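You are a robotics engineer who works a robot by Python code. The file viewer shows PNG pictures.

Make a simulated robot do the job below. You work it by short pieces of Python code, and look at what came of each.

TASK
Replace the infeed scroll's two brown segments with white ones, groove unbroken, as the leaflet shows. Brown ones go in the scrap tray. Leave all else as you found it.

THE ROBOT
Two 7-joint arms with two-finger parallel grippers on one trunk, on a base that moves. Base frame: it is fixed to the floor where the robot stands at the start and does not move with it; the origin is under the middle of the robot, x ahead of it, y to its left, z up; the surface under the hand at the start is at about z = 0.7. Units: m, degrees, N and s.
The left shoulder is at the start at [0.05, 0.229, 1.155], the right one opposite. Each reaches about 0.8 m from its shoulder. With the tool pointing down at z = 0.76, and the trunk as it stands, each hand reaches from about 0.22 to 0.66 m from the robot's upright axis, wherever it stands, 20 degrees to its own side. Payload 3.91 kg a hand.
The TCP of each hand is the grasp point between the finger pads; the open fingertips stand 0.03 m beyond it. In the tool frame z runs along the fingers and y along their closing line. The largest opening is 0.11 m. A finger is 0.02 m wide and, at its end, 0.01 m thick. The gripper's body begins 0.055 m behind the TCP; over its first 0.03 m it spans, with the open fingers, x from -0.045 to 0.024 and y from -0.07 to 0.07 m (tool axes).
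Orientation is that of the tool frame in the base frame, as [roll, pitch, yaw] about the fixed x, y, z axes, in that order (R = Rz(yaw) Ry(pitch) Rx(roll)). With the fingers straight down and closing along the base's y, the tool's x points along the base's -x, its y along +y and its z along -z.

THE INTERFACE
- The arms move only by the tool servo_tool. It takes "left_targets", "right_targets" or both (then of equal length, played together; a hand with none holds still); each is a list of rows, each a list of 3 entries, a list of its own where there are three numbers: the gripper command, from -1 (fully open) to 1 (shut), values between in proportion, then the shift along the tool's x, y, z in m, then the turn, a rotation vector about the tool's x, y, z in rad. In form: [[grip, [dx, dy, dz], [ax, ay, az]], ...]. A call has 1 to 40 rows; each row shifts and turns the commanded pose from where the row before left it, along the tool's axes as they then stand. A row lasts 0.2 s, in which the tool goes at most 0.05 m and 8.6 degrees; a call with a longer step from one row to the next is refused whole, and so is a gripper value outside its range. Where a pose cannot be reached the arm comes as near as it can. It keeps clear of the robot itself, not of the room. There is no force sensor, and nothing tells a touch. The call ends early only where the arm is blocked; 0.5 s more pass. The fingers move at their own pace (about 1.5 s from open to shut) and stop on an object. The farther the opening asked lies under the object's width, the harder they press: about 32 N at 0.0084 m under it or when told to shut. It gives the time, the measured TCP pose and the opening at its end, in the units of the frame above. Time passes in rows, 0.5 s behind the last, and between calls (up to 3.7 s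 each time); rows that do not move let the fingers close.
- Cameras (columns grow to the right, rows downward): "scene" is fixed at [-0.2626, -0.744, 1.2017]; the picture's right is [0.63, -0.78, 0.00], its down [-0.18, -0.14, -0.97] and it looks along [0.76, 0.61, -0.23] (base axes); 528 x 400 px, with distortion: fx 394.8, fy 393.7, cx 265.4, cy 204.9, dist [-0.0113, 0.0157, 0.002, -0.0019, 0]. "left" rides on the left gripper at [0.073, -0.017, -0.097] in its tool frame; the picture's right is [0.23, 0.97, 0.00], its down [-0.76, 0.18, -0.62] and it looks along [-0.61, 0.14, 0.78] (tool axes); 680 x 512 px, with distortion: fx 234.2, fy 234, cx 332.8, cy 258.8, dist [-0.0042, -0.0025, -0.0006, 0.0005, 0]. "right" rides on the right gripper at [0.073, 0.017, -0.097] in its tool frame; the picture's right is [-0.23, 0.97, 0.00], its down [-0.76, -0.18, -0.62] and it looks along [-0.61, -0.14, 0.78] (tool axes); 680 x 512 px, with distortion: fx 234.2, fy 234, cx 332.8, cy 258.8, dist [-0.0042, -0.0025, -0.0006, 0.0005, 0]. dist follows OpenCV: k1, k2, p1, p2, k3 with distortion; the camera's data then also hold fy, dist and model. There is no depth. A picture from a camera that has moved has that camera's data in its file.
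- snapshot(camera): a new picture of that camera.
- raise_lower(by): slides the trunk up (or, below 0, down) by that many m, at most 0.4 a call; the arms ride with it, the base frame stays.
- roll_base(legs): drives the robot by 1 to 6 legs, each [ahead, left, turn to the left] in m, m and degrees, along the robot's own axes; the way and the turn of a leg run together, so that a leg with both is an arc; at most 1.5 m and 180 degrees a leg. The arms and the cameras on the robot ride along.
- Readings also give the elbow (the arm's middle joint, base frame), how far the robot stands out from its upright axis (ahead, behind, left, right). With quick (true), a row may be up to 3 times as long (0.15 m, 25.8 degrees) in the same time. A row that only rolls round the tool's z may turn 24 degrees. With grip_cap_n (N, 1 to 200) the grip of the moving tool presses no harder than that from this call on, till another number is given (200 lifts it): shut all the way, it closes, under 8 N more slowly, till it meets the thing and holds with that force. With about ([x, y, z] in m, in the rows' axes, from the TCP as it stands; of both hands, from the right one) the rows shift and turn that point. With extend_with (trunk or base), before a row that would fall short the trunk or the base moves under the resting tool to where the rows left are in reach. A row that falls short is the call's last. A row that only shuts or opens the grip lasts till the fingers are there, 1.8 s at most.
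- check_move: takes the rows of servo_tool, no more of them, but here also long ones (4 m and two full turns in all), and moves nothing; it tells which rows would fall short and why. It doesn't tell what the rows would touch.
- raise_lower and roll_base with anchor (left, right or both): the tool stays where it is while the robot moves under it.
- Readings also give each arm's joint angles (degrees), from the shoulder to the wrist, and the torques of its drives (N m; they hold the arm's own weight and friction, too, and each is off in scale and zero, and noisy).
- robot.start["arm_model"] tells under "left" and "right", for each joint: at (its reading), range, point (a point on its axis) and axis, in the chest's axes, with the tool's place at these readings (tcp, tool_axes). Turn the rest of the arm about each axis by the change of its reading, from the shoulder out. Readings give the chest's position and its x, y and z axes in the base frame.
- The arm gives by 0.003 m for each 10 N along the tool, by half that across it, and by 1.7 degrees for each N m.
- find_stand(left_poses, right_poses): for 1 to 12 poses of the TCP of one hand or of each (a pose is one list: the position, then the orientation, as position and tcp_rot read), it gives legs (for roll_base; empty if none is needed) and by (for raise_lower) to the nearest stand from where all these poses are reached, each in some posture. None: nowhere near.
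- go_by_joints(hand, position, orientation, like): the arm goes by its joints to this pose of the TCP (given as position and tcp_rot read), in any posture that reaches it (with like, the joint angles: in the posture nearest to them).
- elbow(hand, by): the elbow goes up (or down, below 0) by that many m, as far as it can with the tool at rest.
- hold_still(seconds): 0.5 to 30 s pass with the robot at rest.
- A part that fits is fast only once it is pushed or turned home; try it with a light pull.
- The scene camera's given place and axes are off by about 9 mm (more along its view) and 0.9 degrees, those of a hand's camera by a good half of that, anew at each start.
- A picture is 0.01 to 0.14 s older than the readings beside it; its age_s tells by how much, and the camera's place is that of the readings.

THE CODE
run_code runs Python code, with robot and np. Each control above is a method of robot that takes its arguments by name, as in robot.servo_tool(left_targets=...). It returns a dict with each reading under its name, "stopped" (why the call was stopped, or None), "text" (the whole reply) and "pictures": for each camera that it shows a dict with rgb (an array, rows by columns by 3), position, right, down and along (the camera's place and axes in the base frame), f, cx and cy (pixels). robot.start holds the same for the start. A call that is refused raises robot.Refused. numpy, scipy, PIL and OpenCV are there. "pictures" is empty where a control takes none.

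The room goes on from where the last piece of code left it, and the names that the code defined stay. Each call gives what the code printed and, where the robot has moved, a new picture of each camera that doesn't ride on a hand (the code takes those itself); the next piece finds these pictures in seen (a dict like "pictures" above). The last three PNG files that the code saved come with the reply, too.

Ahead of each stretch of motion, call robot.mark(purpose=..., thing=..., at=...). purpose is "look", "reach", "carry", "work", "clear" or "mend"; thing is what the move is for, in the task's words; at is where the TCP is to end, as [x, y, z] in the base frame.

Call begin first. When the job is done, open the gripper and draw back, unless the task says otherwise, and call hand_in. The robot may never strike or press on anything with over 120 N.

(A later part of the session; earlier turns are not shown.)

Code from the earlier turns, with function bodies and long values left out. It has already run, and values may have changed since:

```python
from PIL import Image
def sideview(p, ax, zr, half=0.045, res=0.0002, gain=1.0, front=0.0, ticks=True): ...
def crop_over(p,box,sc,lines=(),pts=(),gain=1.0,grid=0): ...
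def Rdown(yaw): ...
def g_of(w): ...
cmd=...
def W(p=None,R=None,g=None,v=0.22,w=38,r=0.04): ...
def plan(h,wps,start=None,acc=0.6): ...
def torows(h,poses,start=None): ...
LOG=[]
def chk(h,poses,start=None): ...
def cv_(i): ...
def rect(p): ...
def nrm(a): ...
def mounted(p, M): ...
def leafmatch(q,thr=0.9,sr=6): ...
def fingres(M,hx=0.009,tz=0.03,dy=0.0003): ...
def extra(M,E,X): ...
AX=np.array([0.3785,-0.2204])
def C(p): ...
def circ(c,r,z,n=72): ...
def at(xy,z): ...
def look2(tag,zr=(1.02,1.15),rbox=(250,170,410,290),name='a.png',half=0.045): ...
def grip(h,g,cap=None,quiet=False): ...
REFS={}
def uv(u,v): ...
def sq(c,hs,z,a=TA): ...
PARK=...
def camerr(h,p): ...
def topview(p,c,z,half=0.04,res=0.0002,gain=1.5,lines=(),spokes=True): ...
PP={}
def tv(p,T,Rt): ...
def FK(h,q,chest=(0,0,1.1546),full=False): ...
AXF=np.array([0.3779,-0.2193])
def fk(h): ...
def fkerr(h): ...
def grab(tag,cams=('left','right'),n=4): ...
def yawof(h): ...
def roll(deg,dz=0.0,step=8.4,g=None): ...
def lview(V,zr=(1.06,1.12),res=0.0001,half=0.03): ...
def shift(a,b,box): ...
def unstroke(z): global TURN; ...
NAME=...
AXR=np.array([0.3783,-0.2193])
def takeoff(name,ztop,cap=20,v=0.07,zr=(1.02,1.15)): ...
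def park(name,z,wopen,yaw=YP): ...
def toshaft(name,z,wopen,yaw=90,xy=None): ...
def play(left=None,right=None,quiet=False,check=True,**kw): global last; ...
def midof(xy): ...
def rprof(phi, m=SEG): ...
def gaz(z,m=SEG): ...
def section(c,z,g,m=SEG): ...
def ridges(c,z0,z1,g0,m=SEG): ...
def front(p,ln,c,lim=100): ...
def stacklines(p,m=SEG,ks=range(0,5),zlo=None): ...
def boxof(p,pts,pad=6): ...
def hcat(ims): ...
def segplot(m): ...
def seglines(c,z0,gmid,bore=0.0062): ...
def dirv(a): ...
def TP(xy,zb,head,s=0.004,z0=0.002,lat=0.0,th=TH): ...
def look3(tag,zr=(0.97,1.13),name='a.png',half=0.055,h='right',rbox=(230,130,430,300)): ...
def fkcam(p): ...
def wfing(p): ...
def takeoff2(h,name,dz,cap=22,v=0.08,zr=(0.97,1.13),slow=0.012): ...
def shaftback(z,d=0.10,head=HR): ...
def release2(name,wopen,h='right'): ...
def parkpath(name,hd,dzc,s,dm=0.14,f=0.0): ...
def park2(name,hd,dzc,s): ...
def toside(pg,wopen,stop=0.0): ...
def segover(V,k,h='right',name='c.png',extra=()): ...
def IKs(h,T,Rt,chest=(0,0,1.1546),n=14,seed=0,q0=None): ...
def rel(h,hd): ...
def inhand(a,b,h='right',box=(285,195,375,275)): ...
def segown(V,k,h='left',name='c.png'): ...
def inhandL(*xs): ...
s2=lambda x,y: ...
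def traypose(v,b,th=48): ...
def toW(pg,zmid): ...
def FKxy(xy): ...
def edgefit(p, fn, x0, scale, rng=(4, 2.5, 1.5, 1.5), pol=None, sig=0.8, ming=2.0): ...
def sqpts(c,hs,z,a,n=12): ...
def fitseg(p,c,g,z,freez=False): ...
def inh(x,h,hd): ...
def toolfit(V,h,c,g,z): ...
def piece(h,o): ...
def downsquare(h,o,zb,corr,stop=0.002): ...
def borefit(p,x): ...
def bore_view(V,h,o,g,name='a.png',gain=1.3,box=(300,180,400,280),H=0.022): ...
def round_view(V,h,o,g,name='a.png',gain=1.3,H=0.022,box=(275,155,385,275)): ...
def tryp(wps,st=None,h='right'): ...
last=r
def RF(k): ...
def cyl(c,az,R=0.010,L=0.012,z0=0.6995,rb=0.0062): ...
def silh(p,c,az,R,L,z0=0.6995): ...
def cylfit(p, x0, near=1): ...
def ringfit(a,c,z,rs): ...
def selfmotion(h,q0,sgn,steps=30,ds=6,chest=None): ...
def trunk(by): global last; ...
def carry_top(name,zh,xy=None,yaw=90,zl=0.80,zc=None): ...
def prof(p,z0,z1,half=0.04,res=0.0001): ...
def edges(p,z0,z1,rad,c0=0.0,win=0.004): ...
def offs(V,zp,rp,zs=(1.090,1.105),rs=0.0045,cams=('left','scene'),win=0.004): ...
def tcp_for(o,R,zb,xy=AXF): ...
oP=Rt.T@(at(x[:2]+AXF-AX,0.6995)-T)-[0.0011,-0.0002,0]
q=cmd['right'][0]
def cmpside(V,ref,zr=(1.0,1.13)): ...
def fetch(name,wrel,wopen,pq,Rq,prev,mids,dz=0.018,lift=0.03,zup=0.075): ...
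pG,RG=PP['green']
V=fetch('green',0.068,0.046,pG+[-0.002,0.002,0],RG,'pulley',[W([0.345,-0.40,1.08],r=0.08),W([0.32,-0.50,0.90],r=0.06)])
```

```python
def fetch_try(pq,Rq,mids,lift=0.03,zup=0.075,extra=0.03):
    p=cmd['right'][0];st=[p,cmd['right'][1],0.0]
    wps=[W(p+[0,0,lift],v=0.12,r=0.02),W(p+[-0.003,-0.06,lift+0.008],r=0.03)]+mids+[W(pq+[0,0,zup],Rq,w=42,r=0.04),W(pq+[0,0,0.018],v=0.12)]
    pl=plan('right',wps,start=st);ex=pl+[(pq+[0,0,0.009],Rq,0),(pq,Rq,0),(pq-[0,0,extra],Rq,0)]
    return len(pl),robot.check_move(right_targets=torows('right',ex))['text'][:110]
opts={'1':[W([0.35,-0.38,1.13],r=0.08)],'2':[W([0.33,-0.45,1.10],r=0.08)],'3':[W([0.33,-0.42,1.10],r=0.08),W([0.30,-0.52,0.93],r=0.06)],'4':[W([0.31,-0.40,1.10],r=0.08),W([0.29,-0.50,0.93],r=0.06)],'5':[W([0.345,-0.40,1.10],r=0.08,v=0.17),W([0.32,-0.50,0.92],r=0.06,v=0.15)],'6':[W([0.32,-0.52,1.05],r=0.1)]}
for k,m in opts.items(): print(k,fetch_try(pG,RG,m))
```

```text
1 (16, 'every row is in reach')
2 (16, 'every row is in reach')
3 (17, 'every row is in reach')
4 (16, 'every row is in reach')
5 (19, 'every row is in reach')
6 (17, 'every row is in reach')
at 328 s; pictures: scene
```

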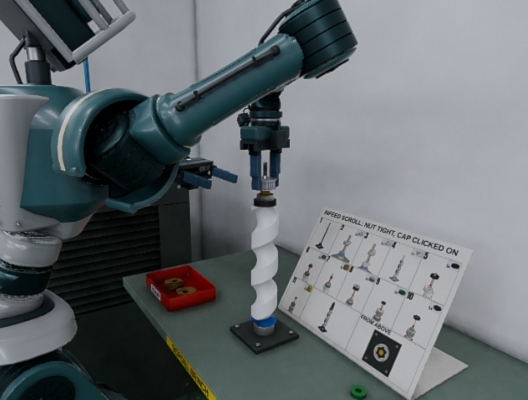

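```python
V=fetch('green',0.068,0.046,pG+[-0.002,0.002,0],RG,'pulley',opts['2'])
if V:
    p=fkcam(V['right'])
    print(ringfit(V['right'],PARK['green'],0.7075,[.014,.006]))
    for k in('_rel','_park'): print(k,ringfit(RF('green'+k)['right'],PARK['green'],0.7075,[.014,.006]))
    print('on',ringfit(RF('green_on')['right'],AX,1.0815,[.014]))
    Image.fromarray(hcat([crop_over(p,(260,150,400,290),5,gain=1.3,grid=40),sideview(C(V['left']),AX,(1.0,1.13),gain=2.0),sideview(C(V['scene']),AX,(1.0,1.13),gain=1.3)])).save('a.png')
    chk('right',[(cmd['right'][0]+[0,0,-0.01],RG,0),(cmd['right'][0]+[0,0,-0.02],RG,0)])
```

```text
16 right hand would fall short: row 18 (row 18: joint 1 at its end (1 is at the shoulder); short by 0.01 m and 0.0 degrees; another posture of the arm reaches the last pose; with extend_with the robot looks for a place from which the rows are in reach)
at 328 s; pictures: scene
```

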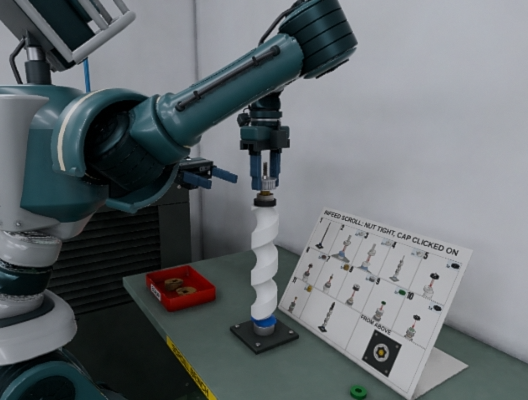

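```python
def fetch_rob(pq,Rq,mids,lift=0.03,zup=0.075,n=5):
    o=[];rg=np.random.default_rng(1)
    for i in range(n):
        e=np.r_[rg.uniform(-.003,.003,2),0];q=pq+e
        p=cmd['right'][0];st=[p,cmd['right'][1],0.0]
        wps=[W(p+[0,0,lift],v=0.12,r=0.02),W(p+[-0.003,-0.06,lift+0.008],r=0.03)]+mids+[W(q+[0,0,zup],Rq,w=42,r=0.04),W(q+[0,0,0.018],v=0.12)]
        pl=plan('right',wps,start=st);ex=pl+[(q+[0,0,z],Rq,0) for z in(0.009,0,-0.008,-0.016,-0.024)]
        t=robot.check_move(right_targets=torows('right',ex))['text'];o.append('ok' if t.startswith('every') else t[29:50])
    return len(pl),o
opts['7']=[W([0.30,-0.42,1.08],r=0.08),W([0.28,-0.52,0.90],r=0.06)]
opts['8']=[W([0.35,-0.40,1.17],r=0.08),W([0.32,-0.52,0.95],r=0.06)]
for k,m in opts.items(): print(k,fetch_rob(pG,RG,m))
```

```text
1 (16, ['ok', 'ok', 'ok', 'ok', 'ok'])
2 (16, ['ok', 'ok', 'ok', 'ok', 'ok'])
3 (17, ['ok', 'ok', 'ok', 'ok', 'ok'])
4 (16, ['ok', 'ok', 'ok', 'ok', 'ok'])
5 (19, ['ok', 'ok', 'ok', 'ok', 'ok'])
6 (17, ['ok', 'ok', 'ok', 'ok', 'ok'])
7 (17, ['ok', 'ok', 'ok', 'ok', 'ok'])
8 (18, ['ok', 'ok', 'ok', 'ok', 'ok'])
at 328 s; pictures: scene
```

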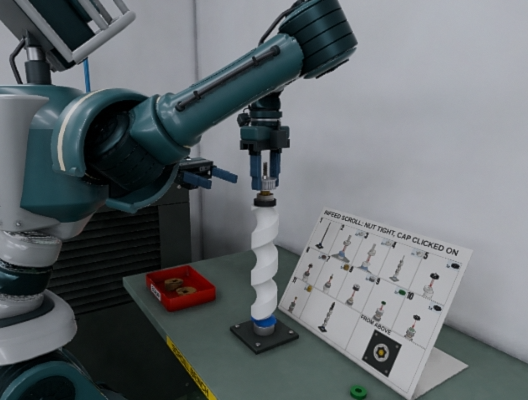

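```python
def fetch_rob(pq,Rq,mids,lift=0.03,zup=0.075,n=4):
    o=[];rg=np.random.default_rng(1)
    for i in range(n):
        e=np.r_[rg.uniform(-.003,.003,2),0];q=pq+e
        p=cmd['right'][0];st=[p,cmd['right'][1],0.0]
        wps=[W(p+[0,0,lift],v=0.12,r=0.02),W(p+[-0.003,-0.06,lift+0.008],r=0.03)]+mids+[W(q+[0,0,zup],Rq,w=42,r=0.04),W(q+[0,0,0.018],v=0.12)]
        pl=plan('right',wps,start=st);ex=pl+[(q+[0,0,z],Rq,0) for z in(0.009,-0.001*i)]
        t=robot.check_move(right_targets=torows('right',ex))['text'];o.append('ok' if t.startswith('every') else t[29:36]+t[t.find('short by'):][8:15])
    return len(pl),o
for k,m in opts.items(): print(k,fetch_rob(pG,RG,m))
```

```text
1 (16, ['ok', 'ok', 'ok', 'ok'])
2 (16, ['ok', 'ok', 'ok', 'ok'])
3 (17, ['ok', 'ok', 'ok', 'ok'])
4 (17, ['ok', 'ok', 'ok', 'ok'])
5 (19, ['ok', 'ok', 'ok', 'ok'])
6 (17, ['ok', 'ok', 'ok', 'ok'])
7 (17, ['ok', 'ok', 'ok', 'ok'])
8 (18, ['ok', 'ok', 'ok', 'ok'])
at 328 s; pictures: scene
```

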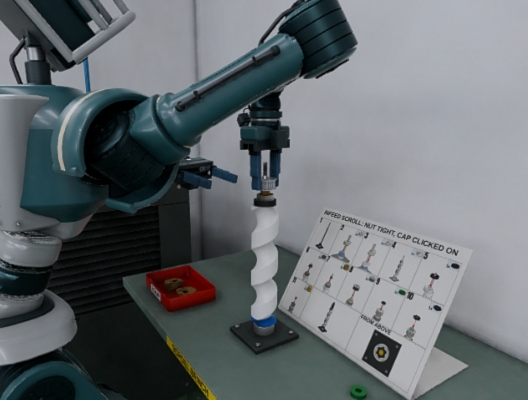

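```python
def mk(pq,Rq,mids,g0,g1,lift=0.03,zup=0.075,dz=0.018):
    p=cmd['right'][0];st=[p,cmd['right'][1],g0]
    wps=[W(p+[0,0,lift],v=0.12,r=0.02),W(p+[-0.003,-0.06,lift+0.008],r=0.03)]+mids+[W(pq+[0,0,zup],Rq,g1,w=42,r=0.04),W(pq+[0,0,dz],v=0.12)]
    pl=plan('right',wps,start=st);return pl,pl+[(pq+[0,0,dz/2],Rq,pl[-1][2]),(pq+[0,0,-0.001],Rq,pl[-1][2])]
def ck(ex):
    t=robot.check_move(right_targets=torows('right',ex))['text'];return 'ok' if t.startswith('every') else t[29:36]+t[t.find('short by'):][8:15]
pq=pG+[-0.002,0.002,0]
for k in opts:
    print(k,[ck(mk(pq,RG,opts[k],*g)[1]) for g in((g_of(.068),g_of(.046)),(g_of(.068),g_of(.046)),(0,0),(g_of(.068),g_of(.068)))],[ck(mk(pG,RG,opts[k],*g)[1]) for g in((g_of(.068),g_of(.046)),(0,0))])
```

```text
1 ['ok', 'ok', 'ok', 'ok'] ['ok', 'ok']
2 ['row 18  0.01 m', 'row 18  0.01 m', 'ok', 'ok'] ['row 18  0.011 ', 'ok']
3 ['ok', 'ok', 'ok', 'ok'] ['ok', 'ok']
4 ['row 18  0.011 ', 'row 18  0.011 ', 'ok', 'ok'] ['row 18  0.011 ', 'ok']
5 ['row 21  0.011 ', 'row 21  0.011 ', 'ok', 'ok'] ['row 21  0.011 ', 'ok']
6 ['row 19  0.011 ', 'row 19  0.011 ', 'ok', 'ok'] ['row 19  0.011 ', 'ok']
7 ['row 19  0.011 ', 'row 19  0.011 ', 'ok', 'ok'] ['row 19  0.012 ', 'ok']
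8 ['row 20  0.011 ', 'row 20  0.011 ', 'ok', 'ok'] ['row 20  0.011 ', 'ok']
at 328 s; pictures: scene
```

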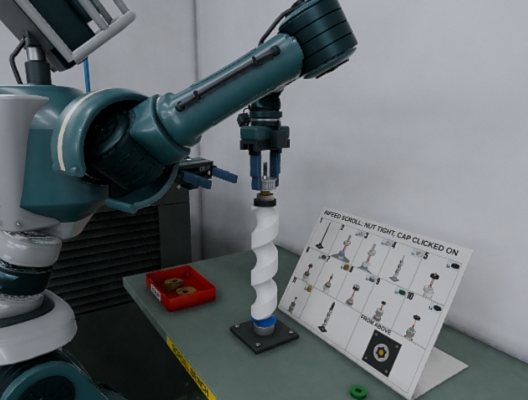

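```python
pq=pG+[-0.002,0.002,0.0018]
p=cmd['right'][0];st=[p,cmd['right'][1],g_of(0.068)]
wps=[W(p+[0,0,0.03],v=0.12,r=0.02),W(p+[-0.003,-0.06,0.038],r=0.03)]+opts['1']+[W(pq+[0,0,0.075],RG,g_of(0.046),w=42,r=0.04),W(pq+[0,0,0.014],v=0.12),W(pq,v=0.04)]
pl=plan('right',wps,start=st);t=ck(pl);print(t)
if t=='ok':
    robot.mark(purpose='clear',thing=NAME['pulley'],at=list(wps[1]['p']))
    grip('right',g_of(0.068),quiet=True)
    robot.mark(purpose='reach',thing=NAME['green'],at=list(pq))
    play(right=pl);fkerr('right')
    V=grab('green_pre',('right','left','scene'));p=fkcam(V['right'])
    print(ringfit(V['right'],PARK['green'],0.7075,[.014,.006]))
    for k in('_rel','_park'): print(k,ringfit(RF('green'+k)['right'],PARK['green'],0.7075,[.014,.006]))
    print('on',ringfit(RF('green_on')['right'],AX,1.0815,[.014]))
    Image.fromarray(hcat([crop_over(p,(260,150,400,290),5,gain=1.3,grid=40),sideview(C(V['left']),AX,(1.0,1.13),gain=2.0),sideview(C(V['scene']),AX,(1.0,1.13),gain=1.3)])).save('a.png')
```

```text
row 18  0.008
at 328 s; pictures: scene
```

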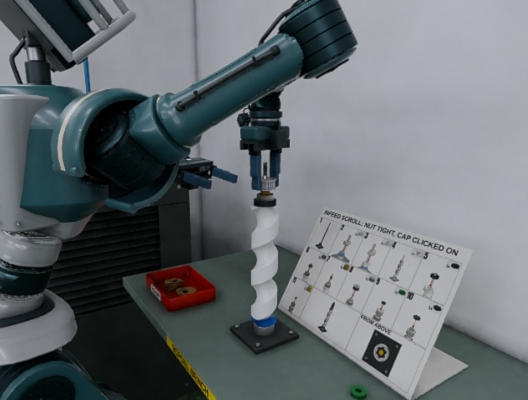

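```python
def mk2(pq,Rq,mids,g0,g1,lift=0.03,zup=0.075):
    p=cmd['right'][0];st=[p,cmd['right'][1],g0]
    wps=[W(p+[0,0,lift],v=0.12,r=0.02),W(p+[-0.003,-0.06,lift+0.008],r=0.03)]+mids+[W(pq+[0,0,zup],Rq,g1,w=42,r=0.04),W(pq+[0,0,0.014],v=0.12),W(pq,v=0.04)]
    return plan('right',wps,start=st)
for k in opts:
    print(k,[[ck(mk2(pq+[0,0,dz],RG,opts[k],*g)) for dz in(0,-0.002)] for g in((g_of(.064),g_of(.064)),(g_of(.064),g_of(.046)))])
print(robot.check_move(right_targets=torows('right',mk2(pq,RG,opts['1'],g_of(.064),g_of(.046))))['text'])
```

```text
1 [['ok', 'ok'], ['ok', 'ok']]
2 [['ok', 'ok'], ['row 18  0.008 ', 'row 18  0.01 m']]
3 [['ok', 'ok'], ['ok', 'ok']]
4 [['ok', 'ok'], ['ok', 'ok']]
5 [['ok', 'ok'], ['row 21  0.008 ', 'row 21  0.009 ']]
6 [['ok', 'ok'], ['row 19  0.008 ', 'row 19  0.008 ']]
7 [['ok', 'ok'], ['row 19  0.008 ', 'row 19  0.008 ']]
8 [['ok', 'ok'], ['row 20  0.008 ', 'row 20  0.008 ']]
every row is in reach
at 328 s; pictures: scene
```

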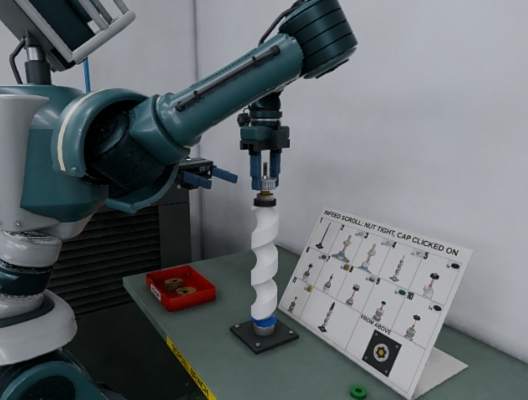

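```python
robot.mark(purpose='clear',thing=NAME['pulley'],at=list(cmd['right'][0]+[-0.003,-0.06,0.038]))
grip('right',g_of(0.064),quiet=True)
pl=mk2(pq,RG,opts['1'],g_of(.064),g_of(.064))
robot.mark(purpose='reach',thing=NAME['green'],at=list(pq))
play(right=pl);fkerr('right')
V=grab('green_pre',('right','left','scene'));p=fkcam(V['right'])
print(ringfit(V['right'],PARK['green'],0.7075,[.014,.006]))
for k in('_rel','_park'): print(k,ringfit(RF('green'+k)['right'],PARK['green'],0.7075,[.014,.006]))
print('on',ringfit(RF('green_on')['right'],AX,1.0815,[.014]))
Image.fromarray(hcat([crop_over(p,(260,150,400,290),5,gain=1.3,grid=40),sideview(C(V['left']),AX,(1.0,1.13),gain=2.0),sideview(C(V['scene']),AX,(1.0,1.13),gain=1.3)])).save('a.png')
```

```text
right pos [ 0.336  -0.4855  0.7336] err mm [ 1.2 -2.7 -0.4] rot err [ 0.36 -0.21 -0.  ] w 0.0639 
   q [-7.3, 65.3, -12.7, 92.7, -116.4, 72.2, -65.6] tq [5.6, 10.94, 6.54, 3.2, 0.08, -0.14, 0.09] elb [0.0512, -0.5095, 1.0199]
t 333.3 chest [0.0003, -0.0007, 1.1563] stopped None
right FK [ 0.3362 -0.486   0.7322] -cmd [ 1.4 -3.2 -1.8] [ 0.37 -0.16  0.  ] -axis [ -41.7 -266.7]
(array([ 0.3369, -0.4864,  0.0148,  0.0058]), 0.08319395124074284, array([0.1065, 0.7504]))
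_rel (array([ 0.3346, -0.4845,  0.0149,  0.0059]), 0.07973376430051546, array([-0.4581, -0.27  ]))
_park (array([ 0.3345, -0.4855,  0.0149,  0.0059]), 0.07966672349413467, array([-0.5941, -0.5514]))
on (array([ 0.379 , -0.2198,  0.0146]), 0.15007029493583562, array([-0.0644,  0.0317]))
at 333 s; pictures: scene, a.png
```

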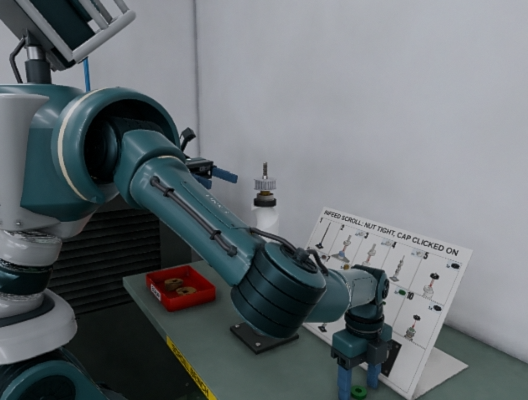

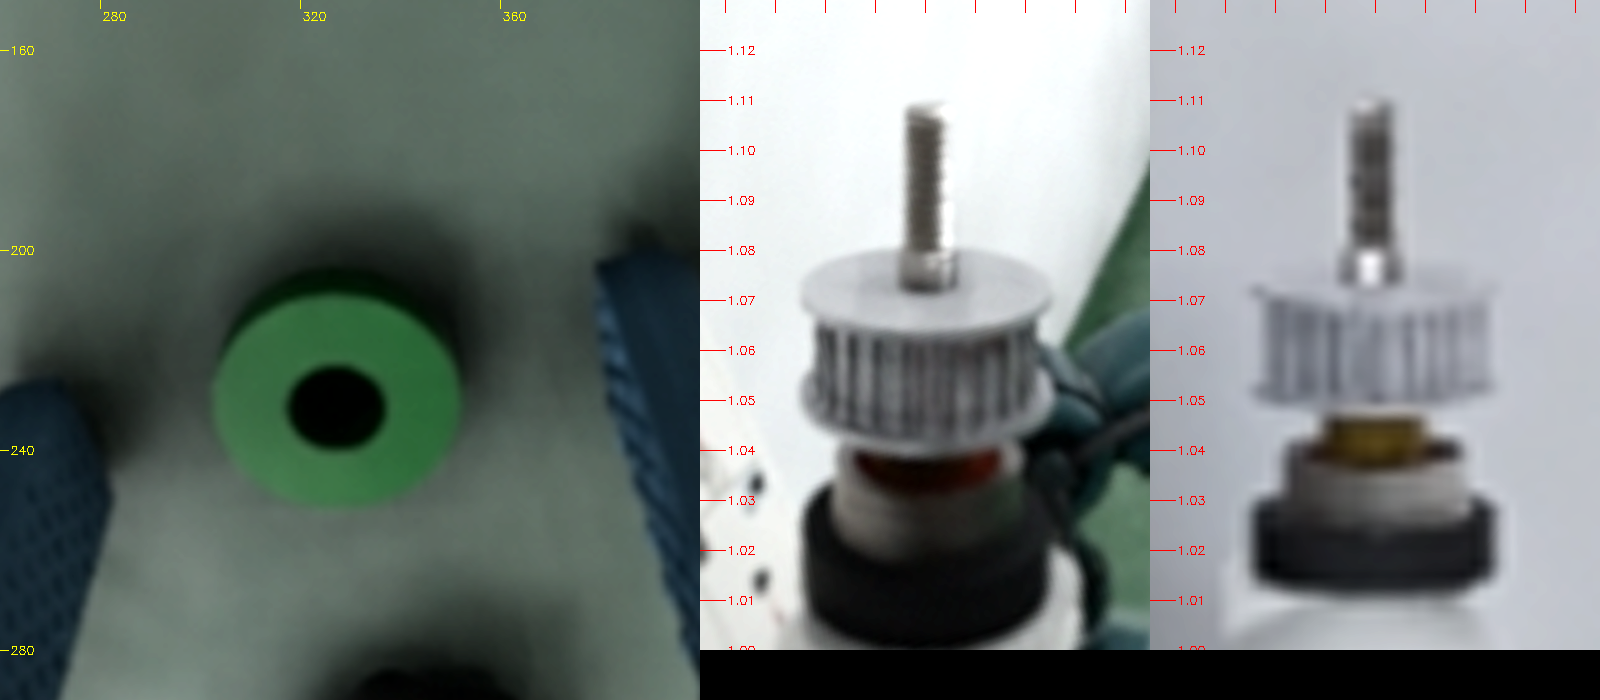

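```python
grip('right',1.0,cap=20);fkerr('right')
V=grab('green_grip',('right',));REFS['green_grip']=V
x,e,off=ringfit(V['right'],PARK['green'],0.7075,[.0148,.006]);print(x,e,off)
T,Rt=V['right']['fk'];oG=Rt.T@(at(x[:2]+AXF-AX,0.6995)-T)-[0.0009,-0.0002,0];print(oG)
assert 0.026<last['right_grip_width']<0.031
robot.mark(purpose='carry',thing=NAME['green'],at=[*AXR,1.107])
carry_top('green',1.153,xy=AXR+[-0.0005,0.0024]-(Rdown(90)@oG)[:2]);c=piece('right',oG)
V=look3('green_hover',(1.04,1.17),rbox=(280,180,380,280))
```

```text
right pos [ 0.3359 -0.485   0.734 ] err mm [ 1.1 -2.2  0. ] rot err [0.03 0.1  0.2 ] w 0.0271 
   q [-7.5, 65.0, -11.9, 93.3, -117.1, 73.3, -65.4] tq [5.69, 10.84, 6.21, 3.09, 0.03, -0.04, 0.1] elb [0.0531, -0.509, 1.0222]
t 335.1 chest [-0.0001, 0.0006, 1.154] stopped None
right FK [ 0.3358 -0.4839  0.7327] -cmd [ 1.  -1.1 -1.3] [0.   0.06 0.15] -axis [ -42.1 -264.6]
[ 0.3364 -0.4845  0.0148  0.0059] 0.0974667081430102 [0.0064 0.4745]
[-0.0004  0.0001  0.0332]
right pos [ 0.3767 -0.2194  1.1516] err mm [-1.  -2.9 -1.4] rot err [0.5 0.  0.1] w 0.027 
   q [-24.9, 137.0, 44.9, 111.6, -47.5, 83.0, -42.8] tq [9.62, 3.42, 5.15, -3.49, -0.03, -0.13, 0.06] elb [0.1606, -0.4328, 1.364]
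t 338.9 chest [0.0008, 0.0002, 1.1554] stopped None
right FK [ 0.3771 -0.218   1.1525] -cmd [-0.6 -1.5 -0.5] [ 0.44 -0.06  0.16] -axis [-0.8  1.3]
piece off axis [-0.7  1.1] bottom 1.1194 rot err [ 0.44 -0.06  0.16] cmd z-FK z 0.5
at 339 s; pictures: scene, a.png
```

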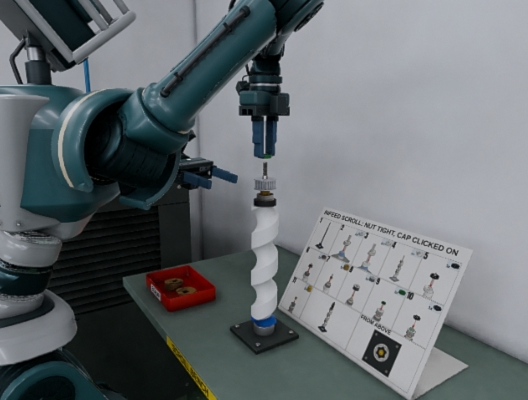

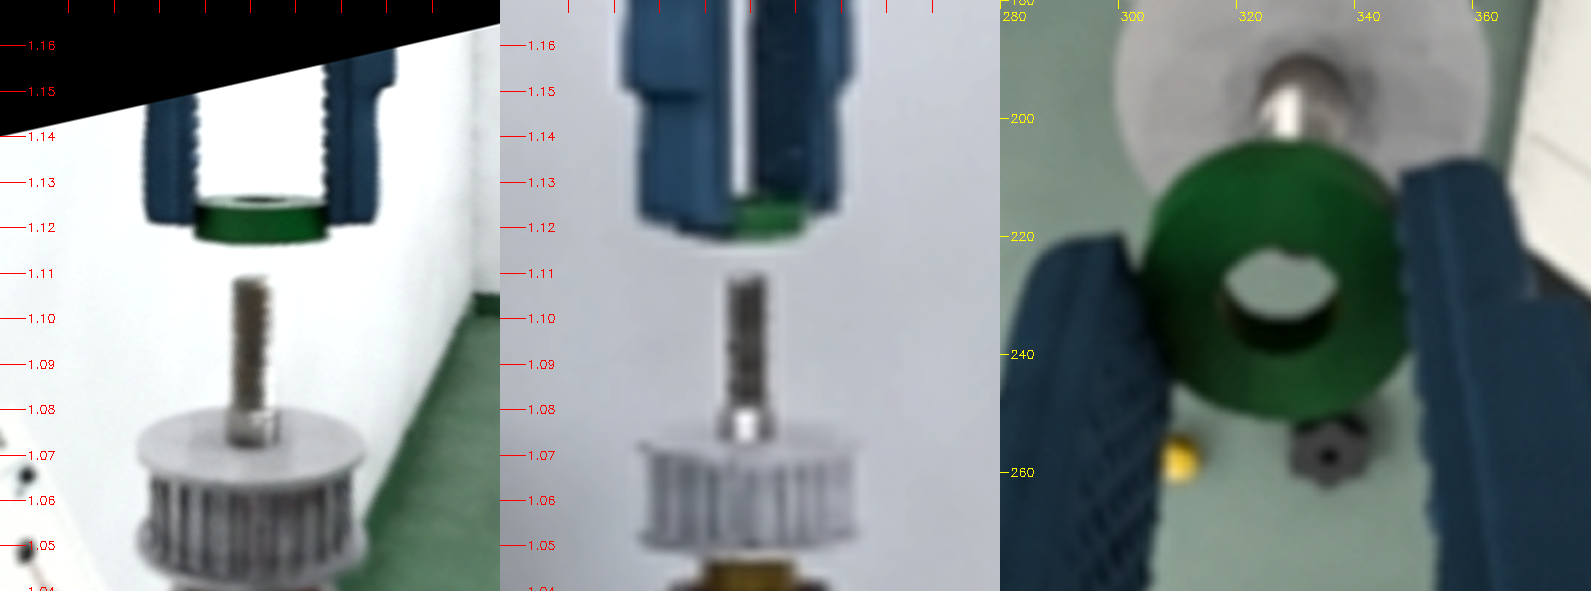

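```python
q=cmd['right'][0]+[0.0020,0.0,0]
play(right=plan('right',[W(q+[0,0,-0.003],v=0.015,r=0.001),W(q+[0,0,-0.0175],v=0.02)]),quiet=True);fkerr('right');c=piece('right',oG);print(last['right_joint torques'])
V=look3('green_stud',(1.04,1.17),rbox=(300,202,355,257))
```

```text
right FK [ 0.3802 -0.2186  1.1347] -cmd [ 0.5 -2.1 -0.8] [ 0.45 -0.1   0.16] -axis [2.3 0.7]
piece off axis [2.5 0.6] bottom 1.1016 rot err [ 0.45 -0.1   0.16] cmd z-FK z 0.8
[9.14, 3.33, 5.38, -3.56, 0.05, -0.08, 0.07]
at 340 s; pictures: scene, a.png
```

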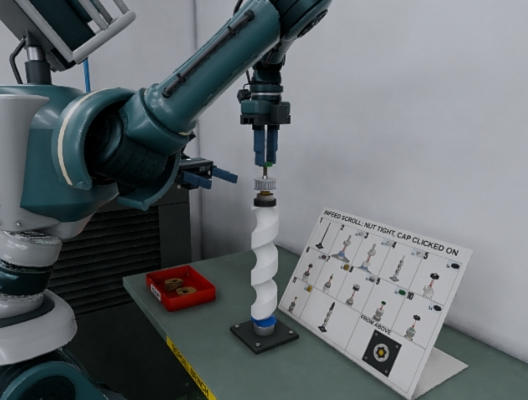

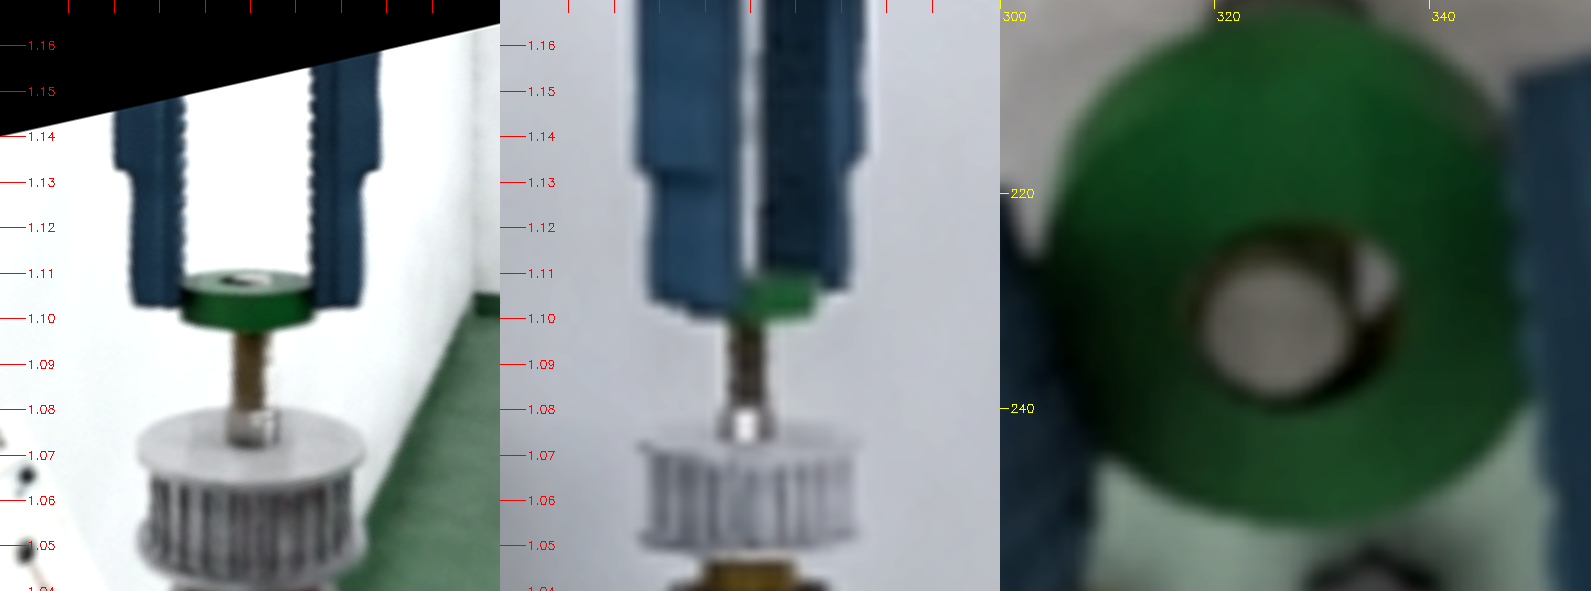

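```python
q=cmd['right'][0]+[-0.0010,-0.0003,0]
play(right=plan('right',[W(q+[0,0,-0.003],v=0.015,r=0.001),W(q+[0,0,-0.0165],v=0.03)]),quiet=True);fkerr('right');c=piece('right',oG);print(last['right_joint torques'])
V=look3('green_stud2',(1.04,1.17),rbox=(295,205,360,270))
```

```text
right FK [ 0.3796 -0.2192  1.1186] -cmd [ 0.9 -2.4 -0.4] [ 0.43 -0.1   0.12] -axis [1.7 0.1]
piece off axis [ 1.8 -0.1] bottom 1.0855 rot err [ 0.43 -0.1   0.12] cmd z-FK z 0.4
[8.95, 4.15, 5.49, -3.27, 0.0, -0.15, 0.1]
at 341 s; pictures: scene, a.png
```

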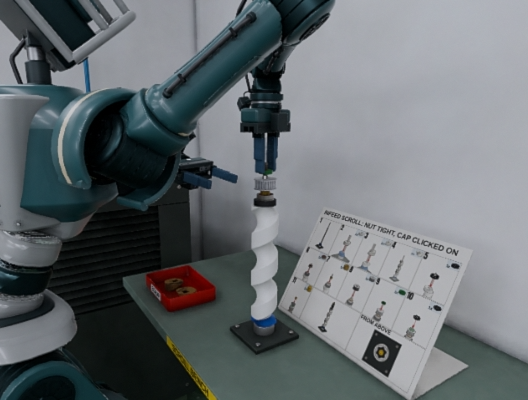

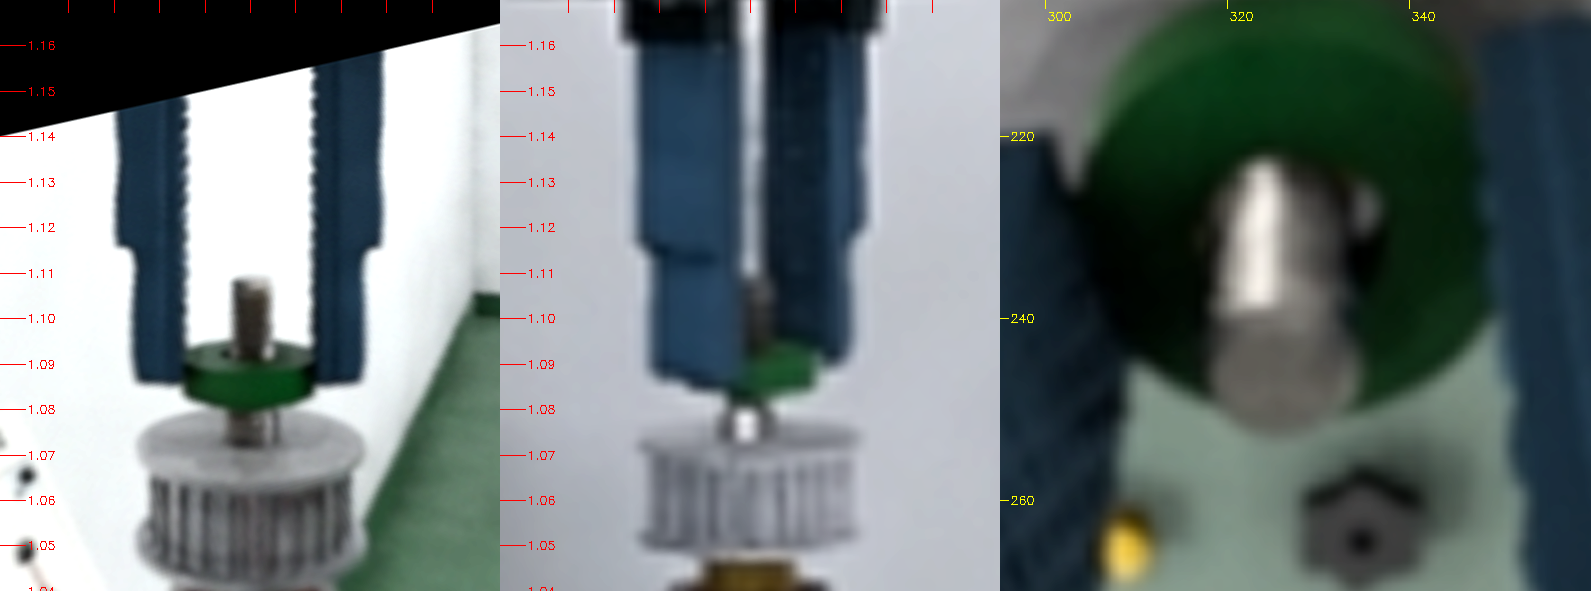

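```python
q=cmd['right'][0]+[-0.0007,0.0001,0]
play(right=plan('right',[W(q+[0,0,-0.0015],v=0.01,r=0.0005),W(q+[0,0,-0.0085],v=0.012)]),quiet=True);T,_=fkerr('right');c=piece('right',oG);print(last['right_joint torques'])
if T[2]-cmd['right'][0][2]<0.0012 and last['right_joint torques'][3]<-2.5:
    play(right=plan('right',[W(cmd['right'][0]+[0,0,-0.005],v=0.014)]));fkerr('right');c=piece('right',oG)
V=grab('green_seat',('left','right','scene'));cmpside(V,RF('green_on'))
```

```text
right FK [ 0.3785 -0.219   1.1085] -cmd [ 0.5 -2.4 -2. ] [ 0.43 -0.1   0.21] -axis [0.6 0.3]
piece off axis [0.8 0.1] bottom 1.0754 rot err [ 0.43 -0.1   0.21] cmd z-FK z 2.0
[9.7, 3.21, 5.08, -2.93, -0.06, 0.1, 0.09]
right pos [ 0.3776 -0.2192  1.1073] err mm [-0.4 -2.5  1.8] rot err [ 0.4 -0.3  0.2] w 0.027 
   q [-28.8, 135.9, 42.8, 116.0, -52.6, 76.9, -40.5] tq [6.75, 4.11, 3.87, -1.74, 0.12, -0.39, 0.12] elb [0.175, -0.4359, 1.3524]
t 343.3 chest [0.0003, 0.0004, 1.1559] stopped None
right FK [ 0.3788 -0.2189  1.1077] -cmd [ 0.8 -2.3  2.2] [ 0.25 -0.21  0.18] -axis [0.9 0.4]
piece off axis [1.1 0.1] bottom 1.0746 rot err [ 0.25 -0.21  0.18] cmd z-FK z -2.2
at 343 s; pictures: scene, a.png
```

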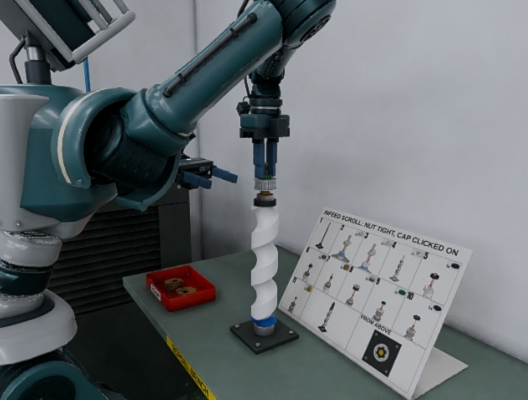

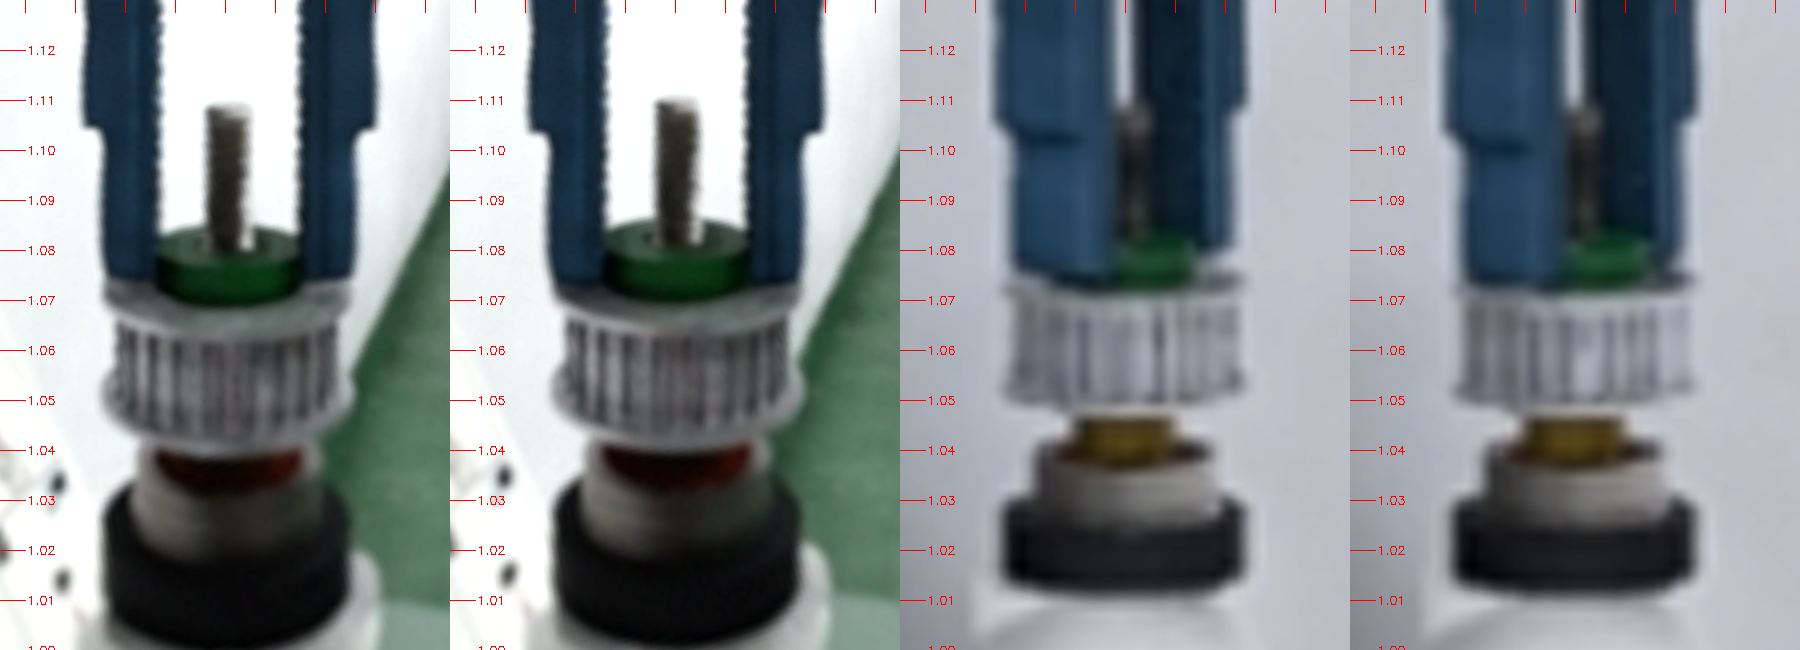

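```python
for i in range(6,33):
    c,r=LOG[i];R=c['right'][1];T,_=FK('right',r['right_joint angles'],np.array(r['chest position']))
    print(i,c['right'][0].round(4),round(np.degrees(np.arctan2(R[1,0],R[0,0])),1),round(c['right'][2],2),'FK',T,r['right_grip_width'],'q7',r['right_joint angles'][6],r['right_joint torques'],r['time_s'])
ims=[]
for k in('nut_on','nut_free','nut_off'):
    a=RF(k);print(k,list(a.keys()))
    if 'left' in a: ims.append(sideview(C(a['left']),AX,(1.04,1.15),gain=2.0))
Image.fromarray(hcat(ims)).save('a.png')
Image.fromarray(hcat([crop_over(RF(k)['right'],(260,170,400,310),3.5,gain=1.8,grid=20) for k in('nut_on','nut_free','nut_off','nut_rel')])).save('b.png')
```

```text
6 [ 0.2375 -0.539   0.7305] -16.4 0.35 FK [ 0.2375 -0.5384  0.7301] 0.0358 q7 7.0 [2.01, 8.97, 5.99, 3.27, 0.03, -0.04, 0.04] 12.6
7 [ 0.3786 -0.2197  1.1125] -76.4 -0.02 FK [ 0.3775 -0.221   1.1118] 0.0558 q7 132.5 [10.21, 3.25, 5.82, -2.37, -0.01, -0.09, 0.08] 17.1
8 [ 0.3787 -0.2184  1.113 ] -76.4 0.18 FK [ 0.3775 -0.2195  1.1118] 0.0446 q7 132.7 [10.11, 3.84, 6.18, -2.71, 0.04, -0.02, 0.03] 17.8
9 [ 0.3787 -0.2184  1.113 ] -76.4 1.0 FK [ 0.3774 -0.2194  1.112 ] 0.0397 q7 132.7 [9.84, 4.27, 6.52, -3.24, -0.1, -0.53, 0.06] 18.7
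10 [ 0.3787 -0.2184  1.1134] -16.4 1.0 FK [ 0.3784 -0.2196  1.1114] 0.0397 q7 74.1 [10.77, 3.71, 7.79, -2.93, 0.31, -0.73, -0.02] 20.8
11 [ 0.3787 -0.2184  1.1148] 103.6 1.0 FK [ 0.3772 -0.2186  1.1133] 0.0397 q7 -45.7 [12.14, 2.74, 8.11, -3.68, -0.28, -0.04, 0.0] 24.2
12 [ 0.3787 -0.2184  1.1168] -144.4 1.0 FK [ 0.3776 -0.219   1.1126] 0.0397 q7 -157.3 [12.53, 3.5, 9.63, -4.57, -0.28, -0.99, -0.04] 27.3
13 [ 0.3787 -0.2186  1.1142] -144.4 0.02 FK [ 0.3794 -0.2175  1.1145] 0.054 q7 -157.1 [9.61, 2.74, 6.02, -2.26, 0.06, -0.12, 0.09] 28.0
14 [ 0.3787 -0.2186  1.1142] -84.4 0.02 FK [ 0.3786 -0.2191  1.1143] 0.054 q7 133.4 [9.68, 4.22, 5.32, -3.11, 0.14, -0.11, 0.09] 31.5
15 [ 0.3787 -0.2186  1.1142] -84.4 1.0 FK [ 0.3791 -0.2185  1.1127] 0.0401 q7 133.9 [9.44, 3.82, 5.93, -4.0, -0.07, -0.54, 0.07] 32.5
16 [ 0.3787 -0.2186  1.1172] -144.4 1.0 FK [ 0.3776 -0.2194  1.1159] 0.0401 q7 -157.7 [11.71, 3.25, 8.5, -4.35, -0.26, -0.43, -0.04] 36.1
17 [ 0.3787 -0.2186  1.1202] -144.4 1.0 FK [ 0.3778 -0.2196  1.1156] 0.0401 q7 -157.7 [14.13, 3.92, 9.48, -5.7, -0.43, -0.55, 0.0] 36.5
18 [ 0.3785 -0.2188  1.1155] -144.4 0.02 FK [ 0.3774 -0.2189  1.1151] 0.0536 q7 -157.7 [9.92, 2.78, 6.01, -2.23, 0.07, -0.07, 0.1] 37.2
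19 [ 0.3785 -0.2188  1.1155] -84.4 0.02 FK [ 0.3777 -0.2182  1.1145] 0.0536 q7 133.6 [9.34, 4.06, 5.29, -3.48, 0.11, -0.11, 0.09] 40.7
20 [ 0.3785 -0.2188  1.1155] -84.4 1.0 FK [ 0.378  -0.2186  1.1144] 0.0397 q7 133.6 [9.16, 3.52, 5.29, -3.37, 0.07, 0.0, 0.06] 41.7
21 [ 0.3785 -0.2188  1.12  ] -144.4 1.0 FK [ 0.3786 -0.2189  1.1165] 0.0397 q7 -157.6 [13.31, 3.41, 9.67, -4.31, 0.22, -0.1, -0.01] 45.4
22 [ 0.3785 -0.2188  1.1163] -144.4 0.02 FK [ 0.3782 -0.2177  1.1183] 0.0539 q7 -157.8 [9.77, 3.58, 6.01, -2.39, 0.09, 0.0, 0.03] 46.0
23 [ 0.3785 -0.2188  1.1163] -84.4 0.02 FK [ 0.3787 -0.2181  1.1154] 0.0539 q7 133.0 [9.71, 4.14, 5.6, -3.27, 0.1, 0.06, 0.0] 49.5
24 [ 0.3785 -0.2188  1.1163] -84.4 1.0 FK [ 0.3785 -0.2179  1.1154] 0.04 q7 132.9 [9.26, 3.62, 5.42, -3.6, 0.03, -0.05, 0.06] 50.5
25 [ 0.3785 -0.2188  1.1208] -144.4 1.0 FK [ 0.3793 -0.2187  1.1168] 0.04 q7 -157.1 [12.62, 2.49, 8.76, -4.28, -0.29, 0.04, 0.06] 54.1
26 [ 0.3785 -0.2188  1.1176] -144.4 0.02 FK [ 0.3782 -0.2195  1.1178] 0.0538 q7 -156.6 [9.78, 2.7, 6.02, -2.04, 0.02, -0.09, 0.09] 54.9
27 [ 0.3785 -0.2188  1.1176] -84.4 0.02 FK [ 0.3779 -0.2193  1.1173] 0.0538 q7 133.4 [9.49, 4.08, 5.19, -3.75, 0.1, -0.08, 0.03] 58.3
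28 [ 0.3785 -0.2188  1.1176] -84.4 1.0 FK [ 0.3778 -0.219   1.1178] 0.0399 q7 133.4 [9.33, 3.57, 5.59, -3.59, 0.01, -0.06, 0.04] 59.3
29 [ 0.3785 -0.2188  1.1221] -144.4 1.0 FK [ 0.3793 -0.2201  1.1217] 0.0399 q7 -157.6 [10.5, 2.76, 6.4, -2.18, 0.0, -0.08, 0.05] 63.0
30 [ 0.3783 -0.219   1.152 ] -144.4 1.0 FK [ 0.3783 -0.2199  1.1519] 0.0399 q7 -158.5 [10.24, 3.85, 6.41, -2.98, 0.1, 0.05, 0.0] 64.0
31 [ 0.3123 -0.5506  0.7312] 73.6 1.0 FK [ 0.3117 -0.5501  0.7311] 0.0399 q7 -72.5 [5.94, 12.41, 5.8, 0.68, 0.02, -0.07, 0.09] 69.9
32 [ 0.3123 -0.5506  0.7312] 73.6 -0.02 FK [ 0.312  -0.5494  0.7307] 0.0557 q7 -72.8 [6.47, 11.89, 5.96, 0.6, 0.08, -0.02, 0.05] 70.7
nut_on ['left', 'right', 'scene']
nut_free ['left', 'right', 'scene']
nut_off ['left', 'right', 'scene']
at 343 s; pictures: a.png, b.png
```

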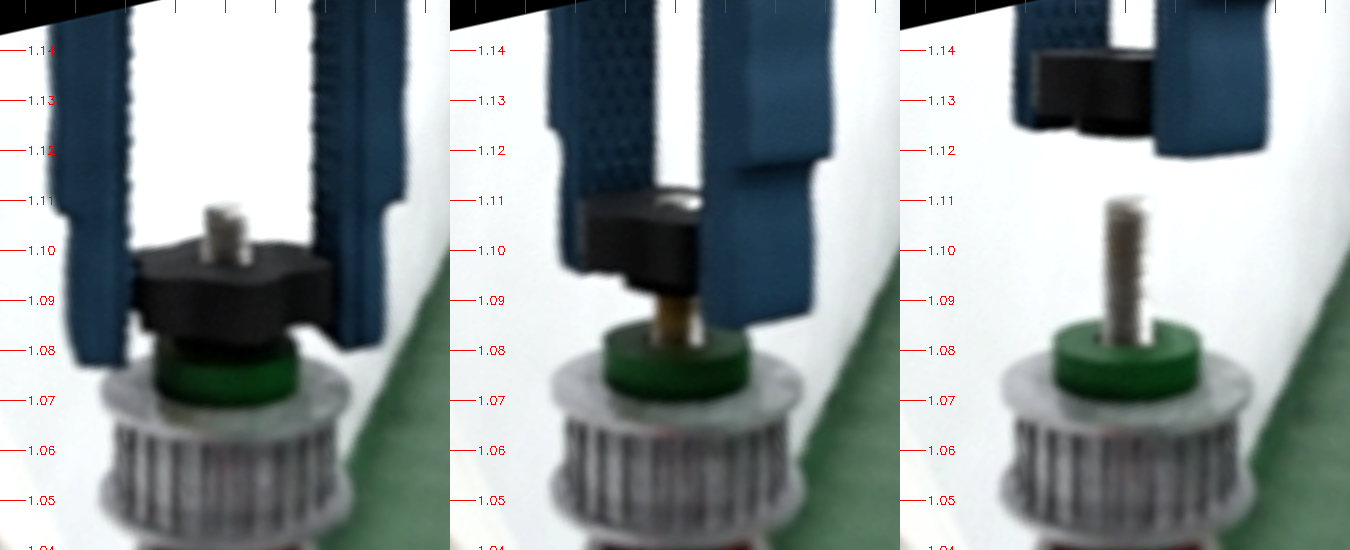

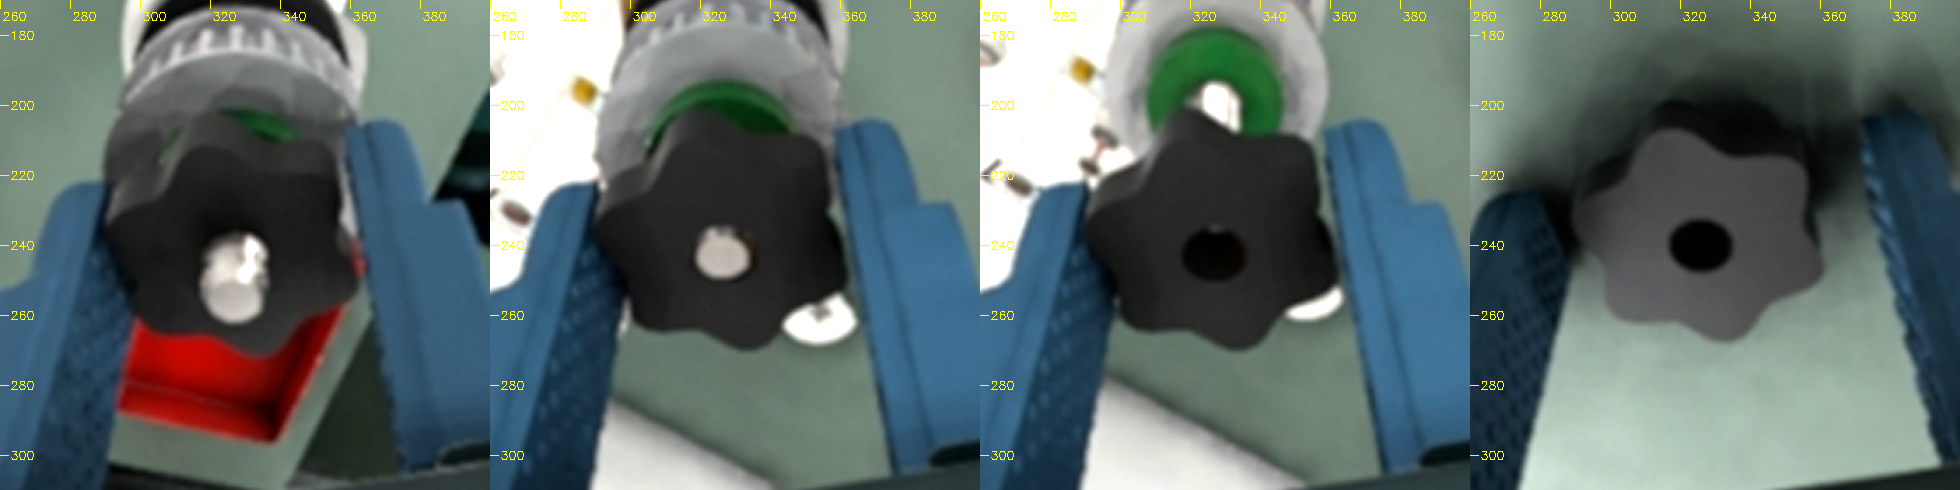

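```python
pN,RN=PP['nut'];pq=pN+[-0.0005,0.003,0.0032]
robot.mark(purpose='clear',thing=NAME['green'],at=list(cmd['right'][0]+[-0.003,-0.06,0.038]))
p=cmd['right'][0]
play(right=[(p+[0,0,0.002],cmd['right'][1],g_of(0.04)),(p+[0,0,0.003],cmd['right'][1],g_of(0.058))],quiet=True);print(last['right_grip_width'])
pl=mk2(pq,RN,[W([0.35,-0.38,1.14],r=0.08)],g_of(.058),g_of(.058))
robot.mark(purpose='reach',thing=NAME['nut'],at=list(pq))
play(right=pl);fkerr('right')
V=grab('nut_pre',('right','left','scene'));p=fkcam(V['right'])
print(ringfit(V['right'],PARK['nut'],0.7155,[.0052]))
for k in('_rel','_park'): print(k,ringfit(RF('nut'+k)['right'],PARK['nut'],0.7155+(k=='_park')*0.002,[.0052]))
Image.fromarray(hcat([crop_over(x['right'],(260,170,400,310),5,gain=1.8,grid=20) for x in(RF('nut_rel'),V)]+[sideview(C(V['left']),AX,(1.0,1.13),gain=2.0)])).save('a.png')
```

```text
0.058
right pos [ 0.3128 -0.55    0.7352] err mm [ 1.  -2.4  0.8] rot err [0.32 0.01 0.3 ] w 0.058 
   q [-16.5, 61.4, 4.7, 85.5, -116.7, 75.5, -80.4] tq [4.6, 11.2, 6.69, 3.22, 0.04, -0.11, 0.04] elb [0.0252, -0.5009, 1.0064]
t 348.3 chest [0.0003, -0.0004, 1.1538] stopped None
right FK [ 0.3125 -0.551   0.7336] -cmd [ 0.7 -3.5 -0.8] [ 0.36 -0.1   0.3 ] -axis [ -65.4 -331.7]
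(array([ 0.314 , -0.5494,  0.005 ]), 0.007089780181413647, array([0.8949, 2.7769]))
_rel (array([ 0.3121, -0.5494,  0.005 ]), 0.006695654681079601, array([-0.4368,  1.1516]))
_park (array([ 0.3122, -0.551 ,  0.005 ]), 0.002058790434228748, array([-0.1672,  0.2382]))
at 348 s; pictures: scene, a.png
```

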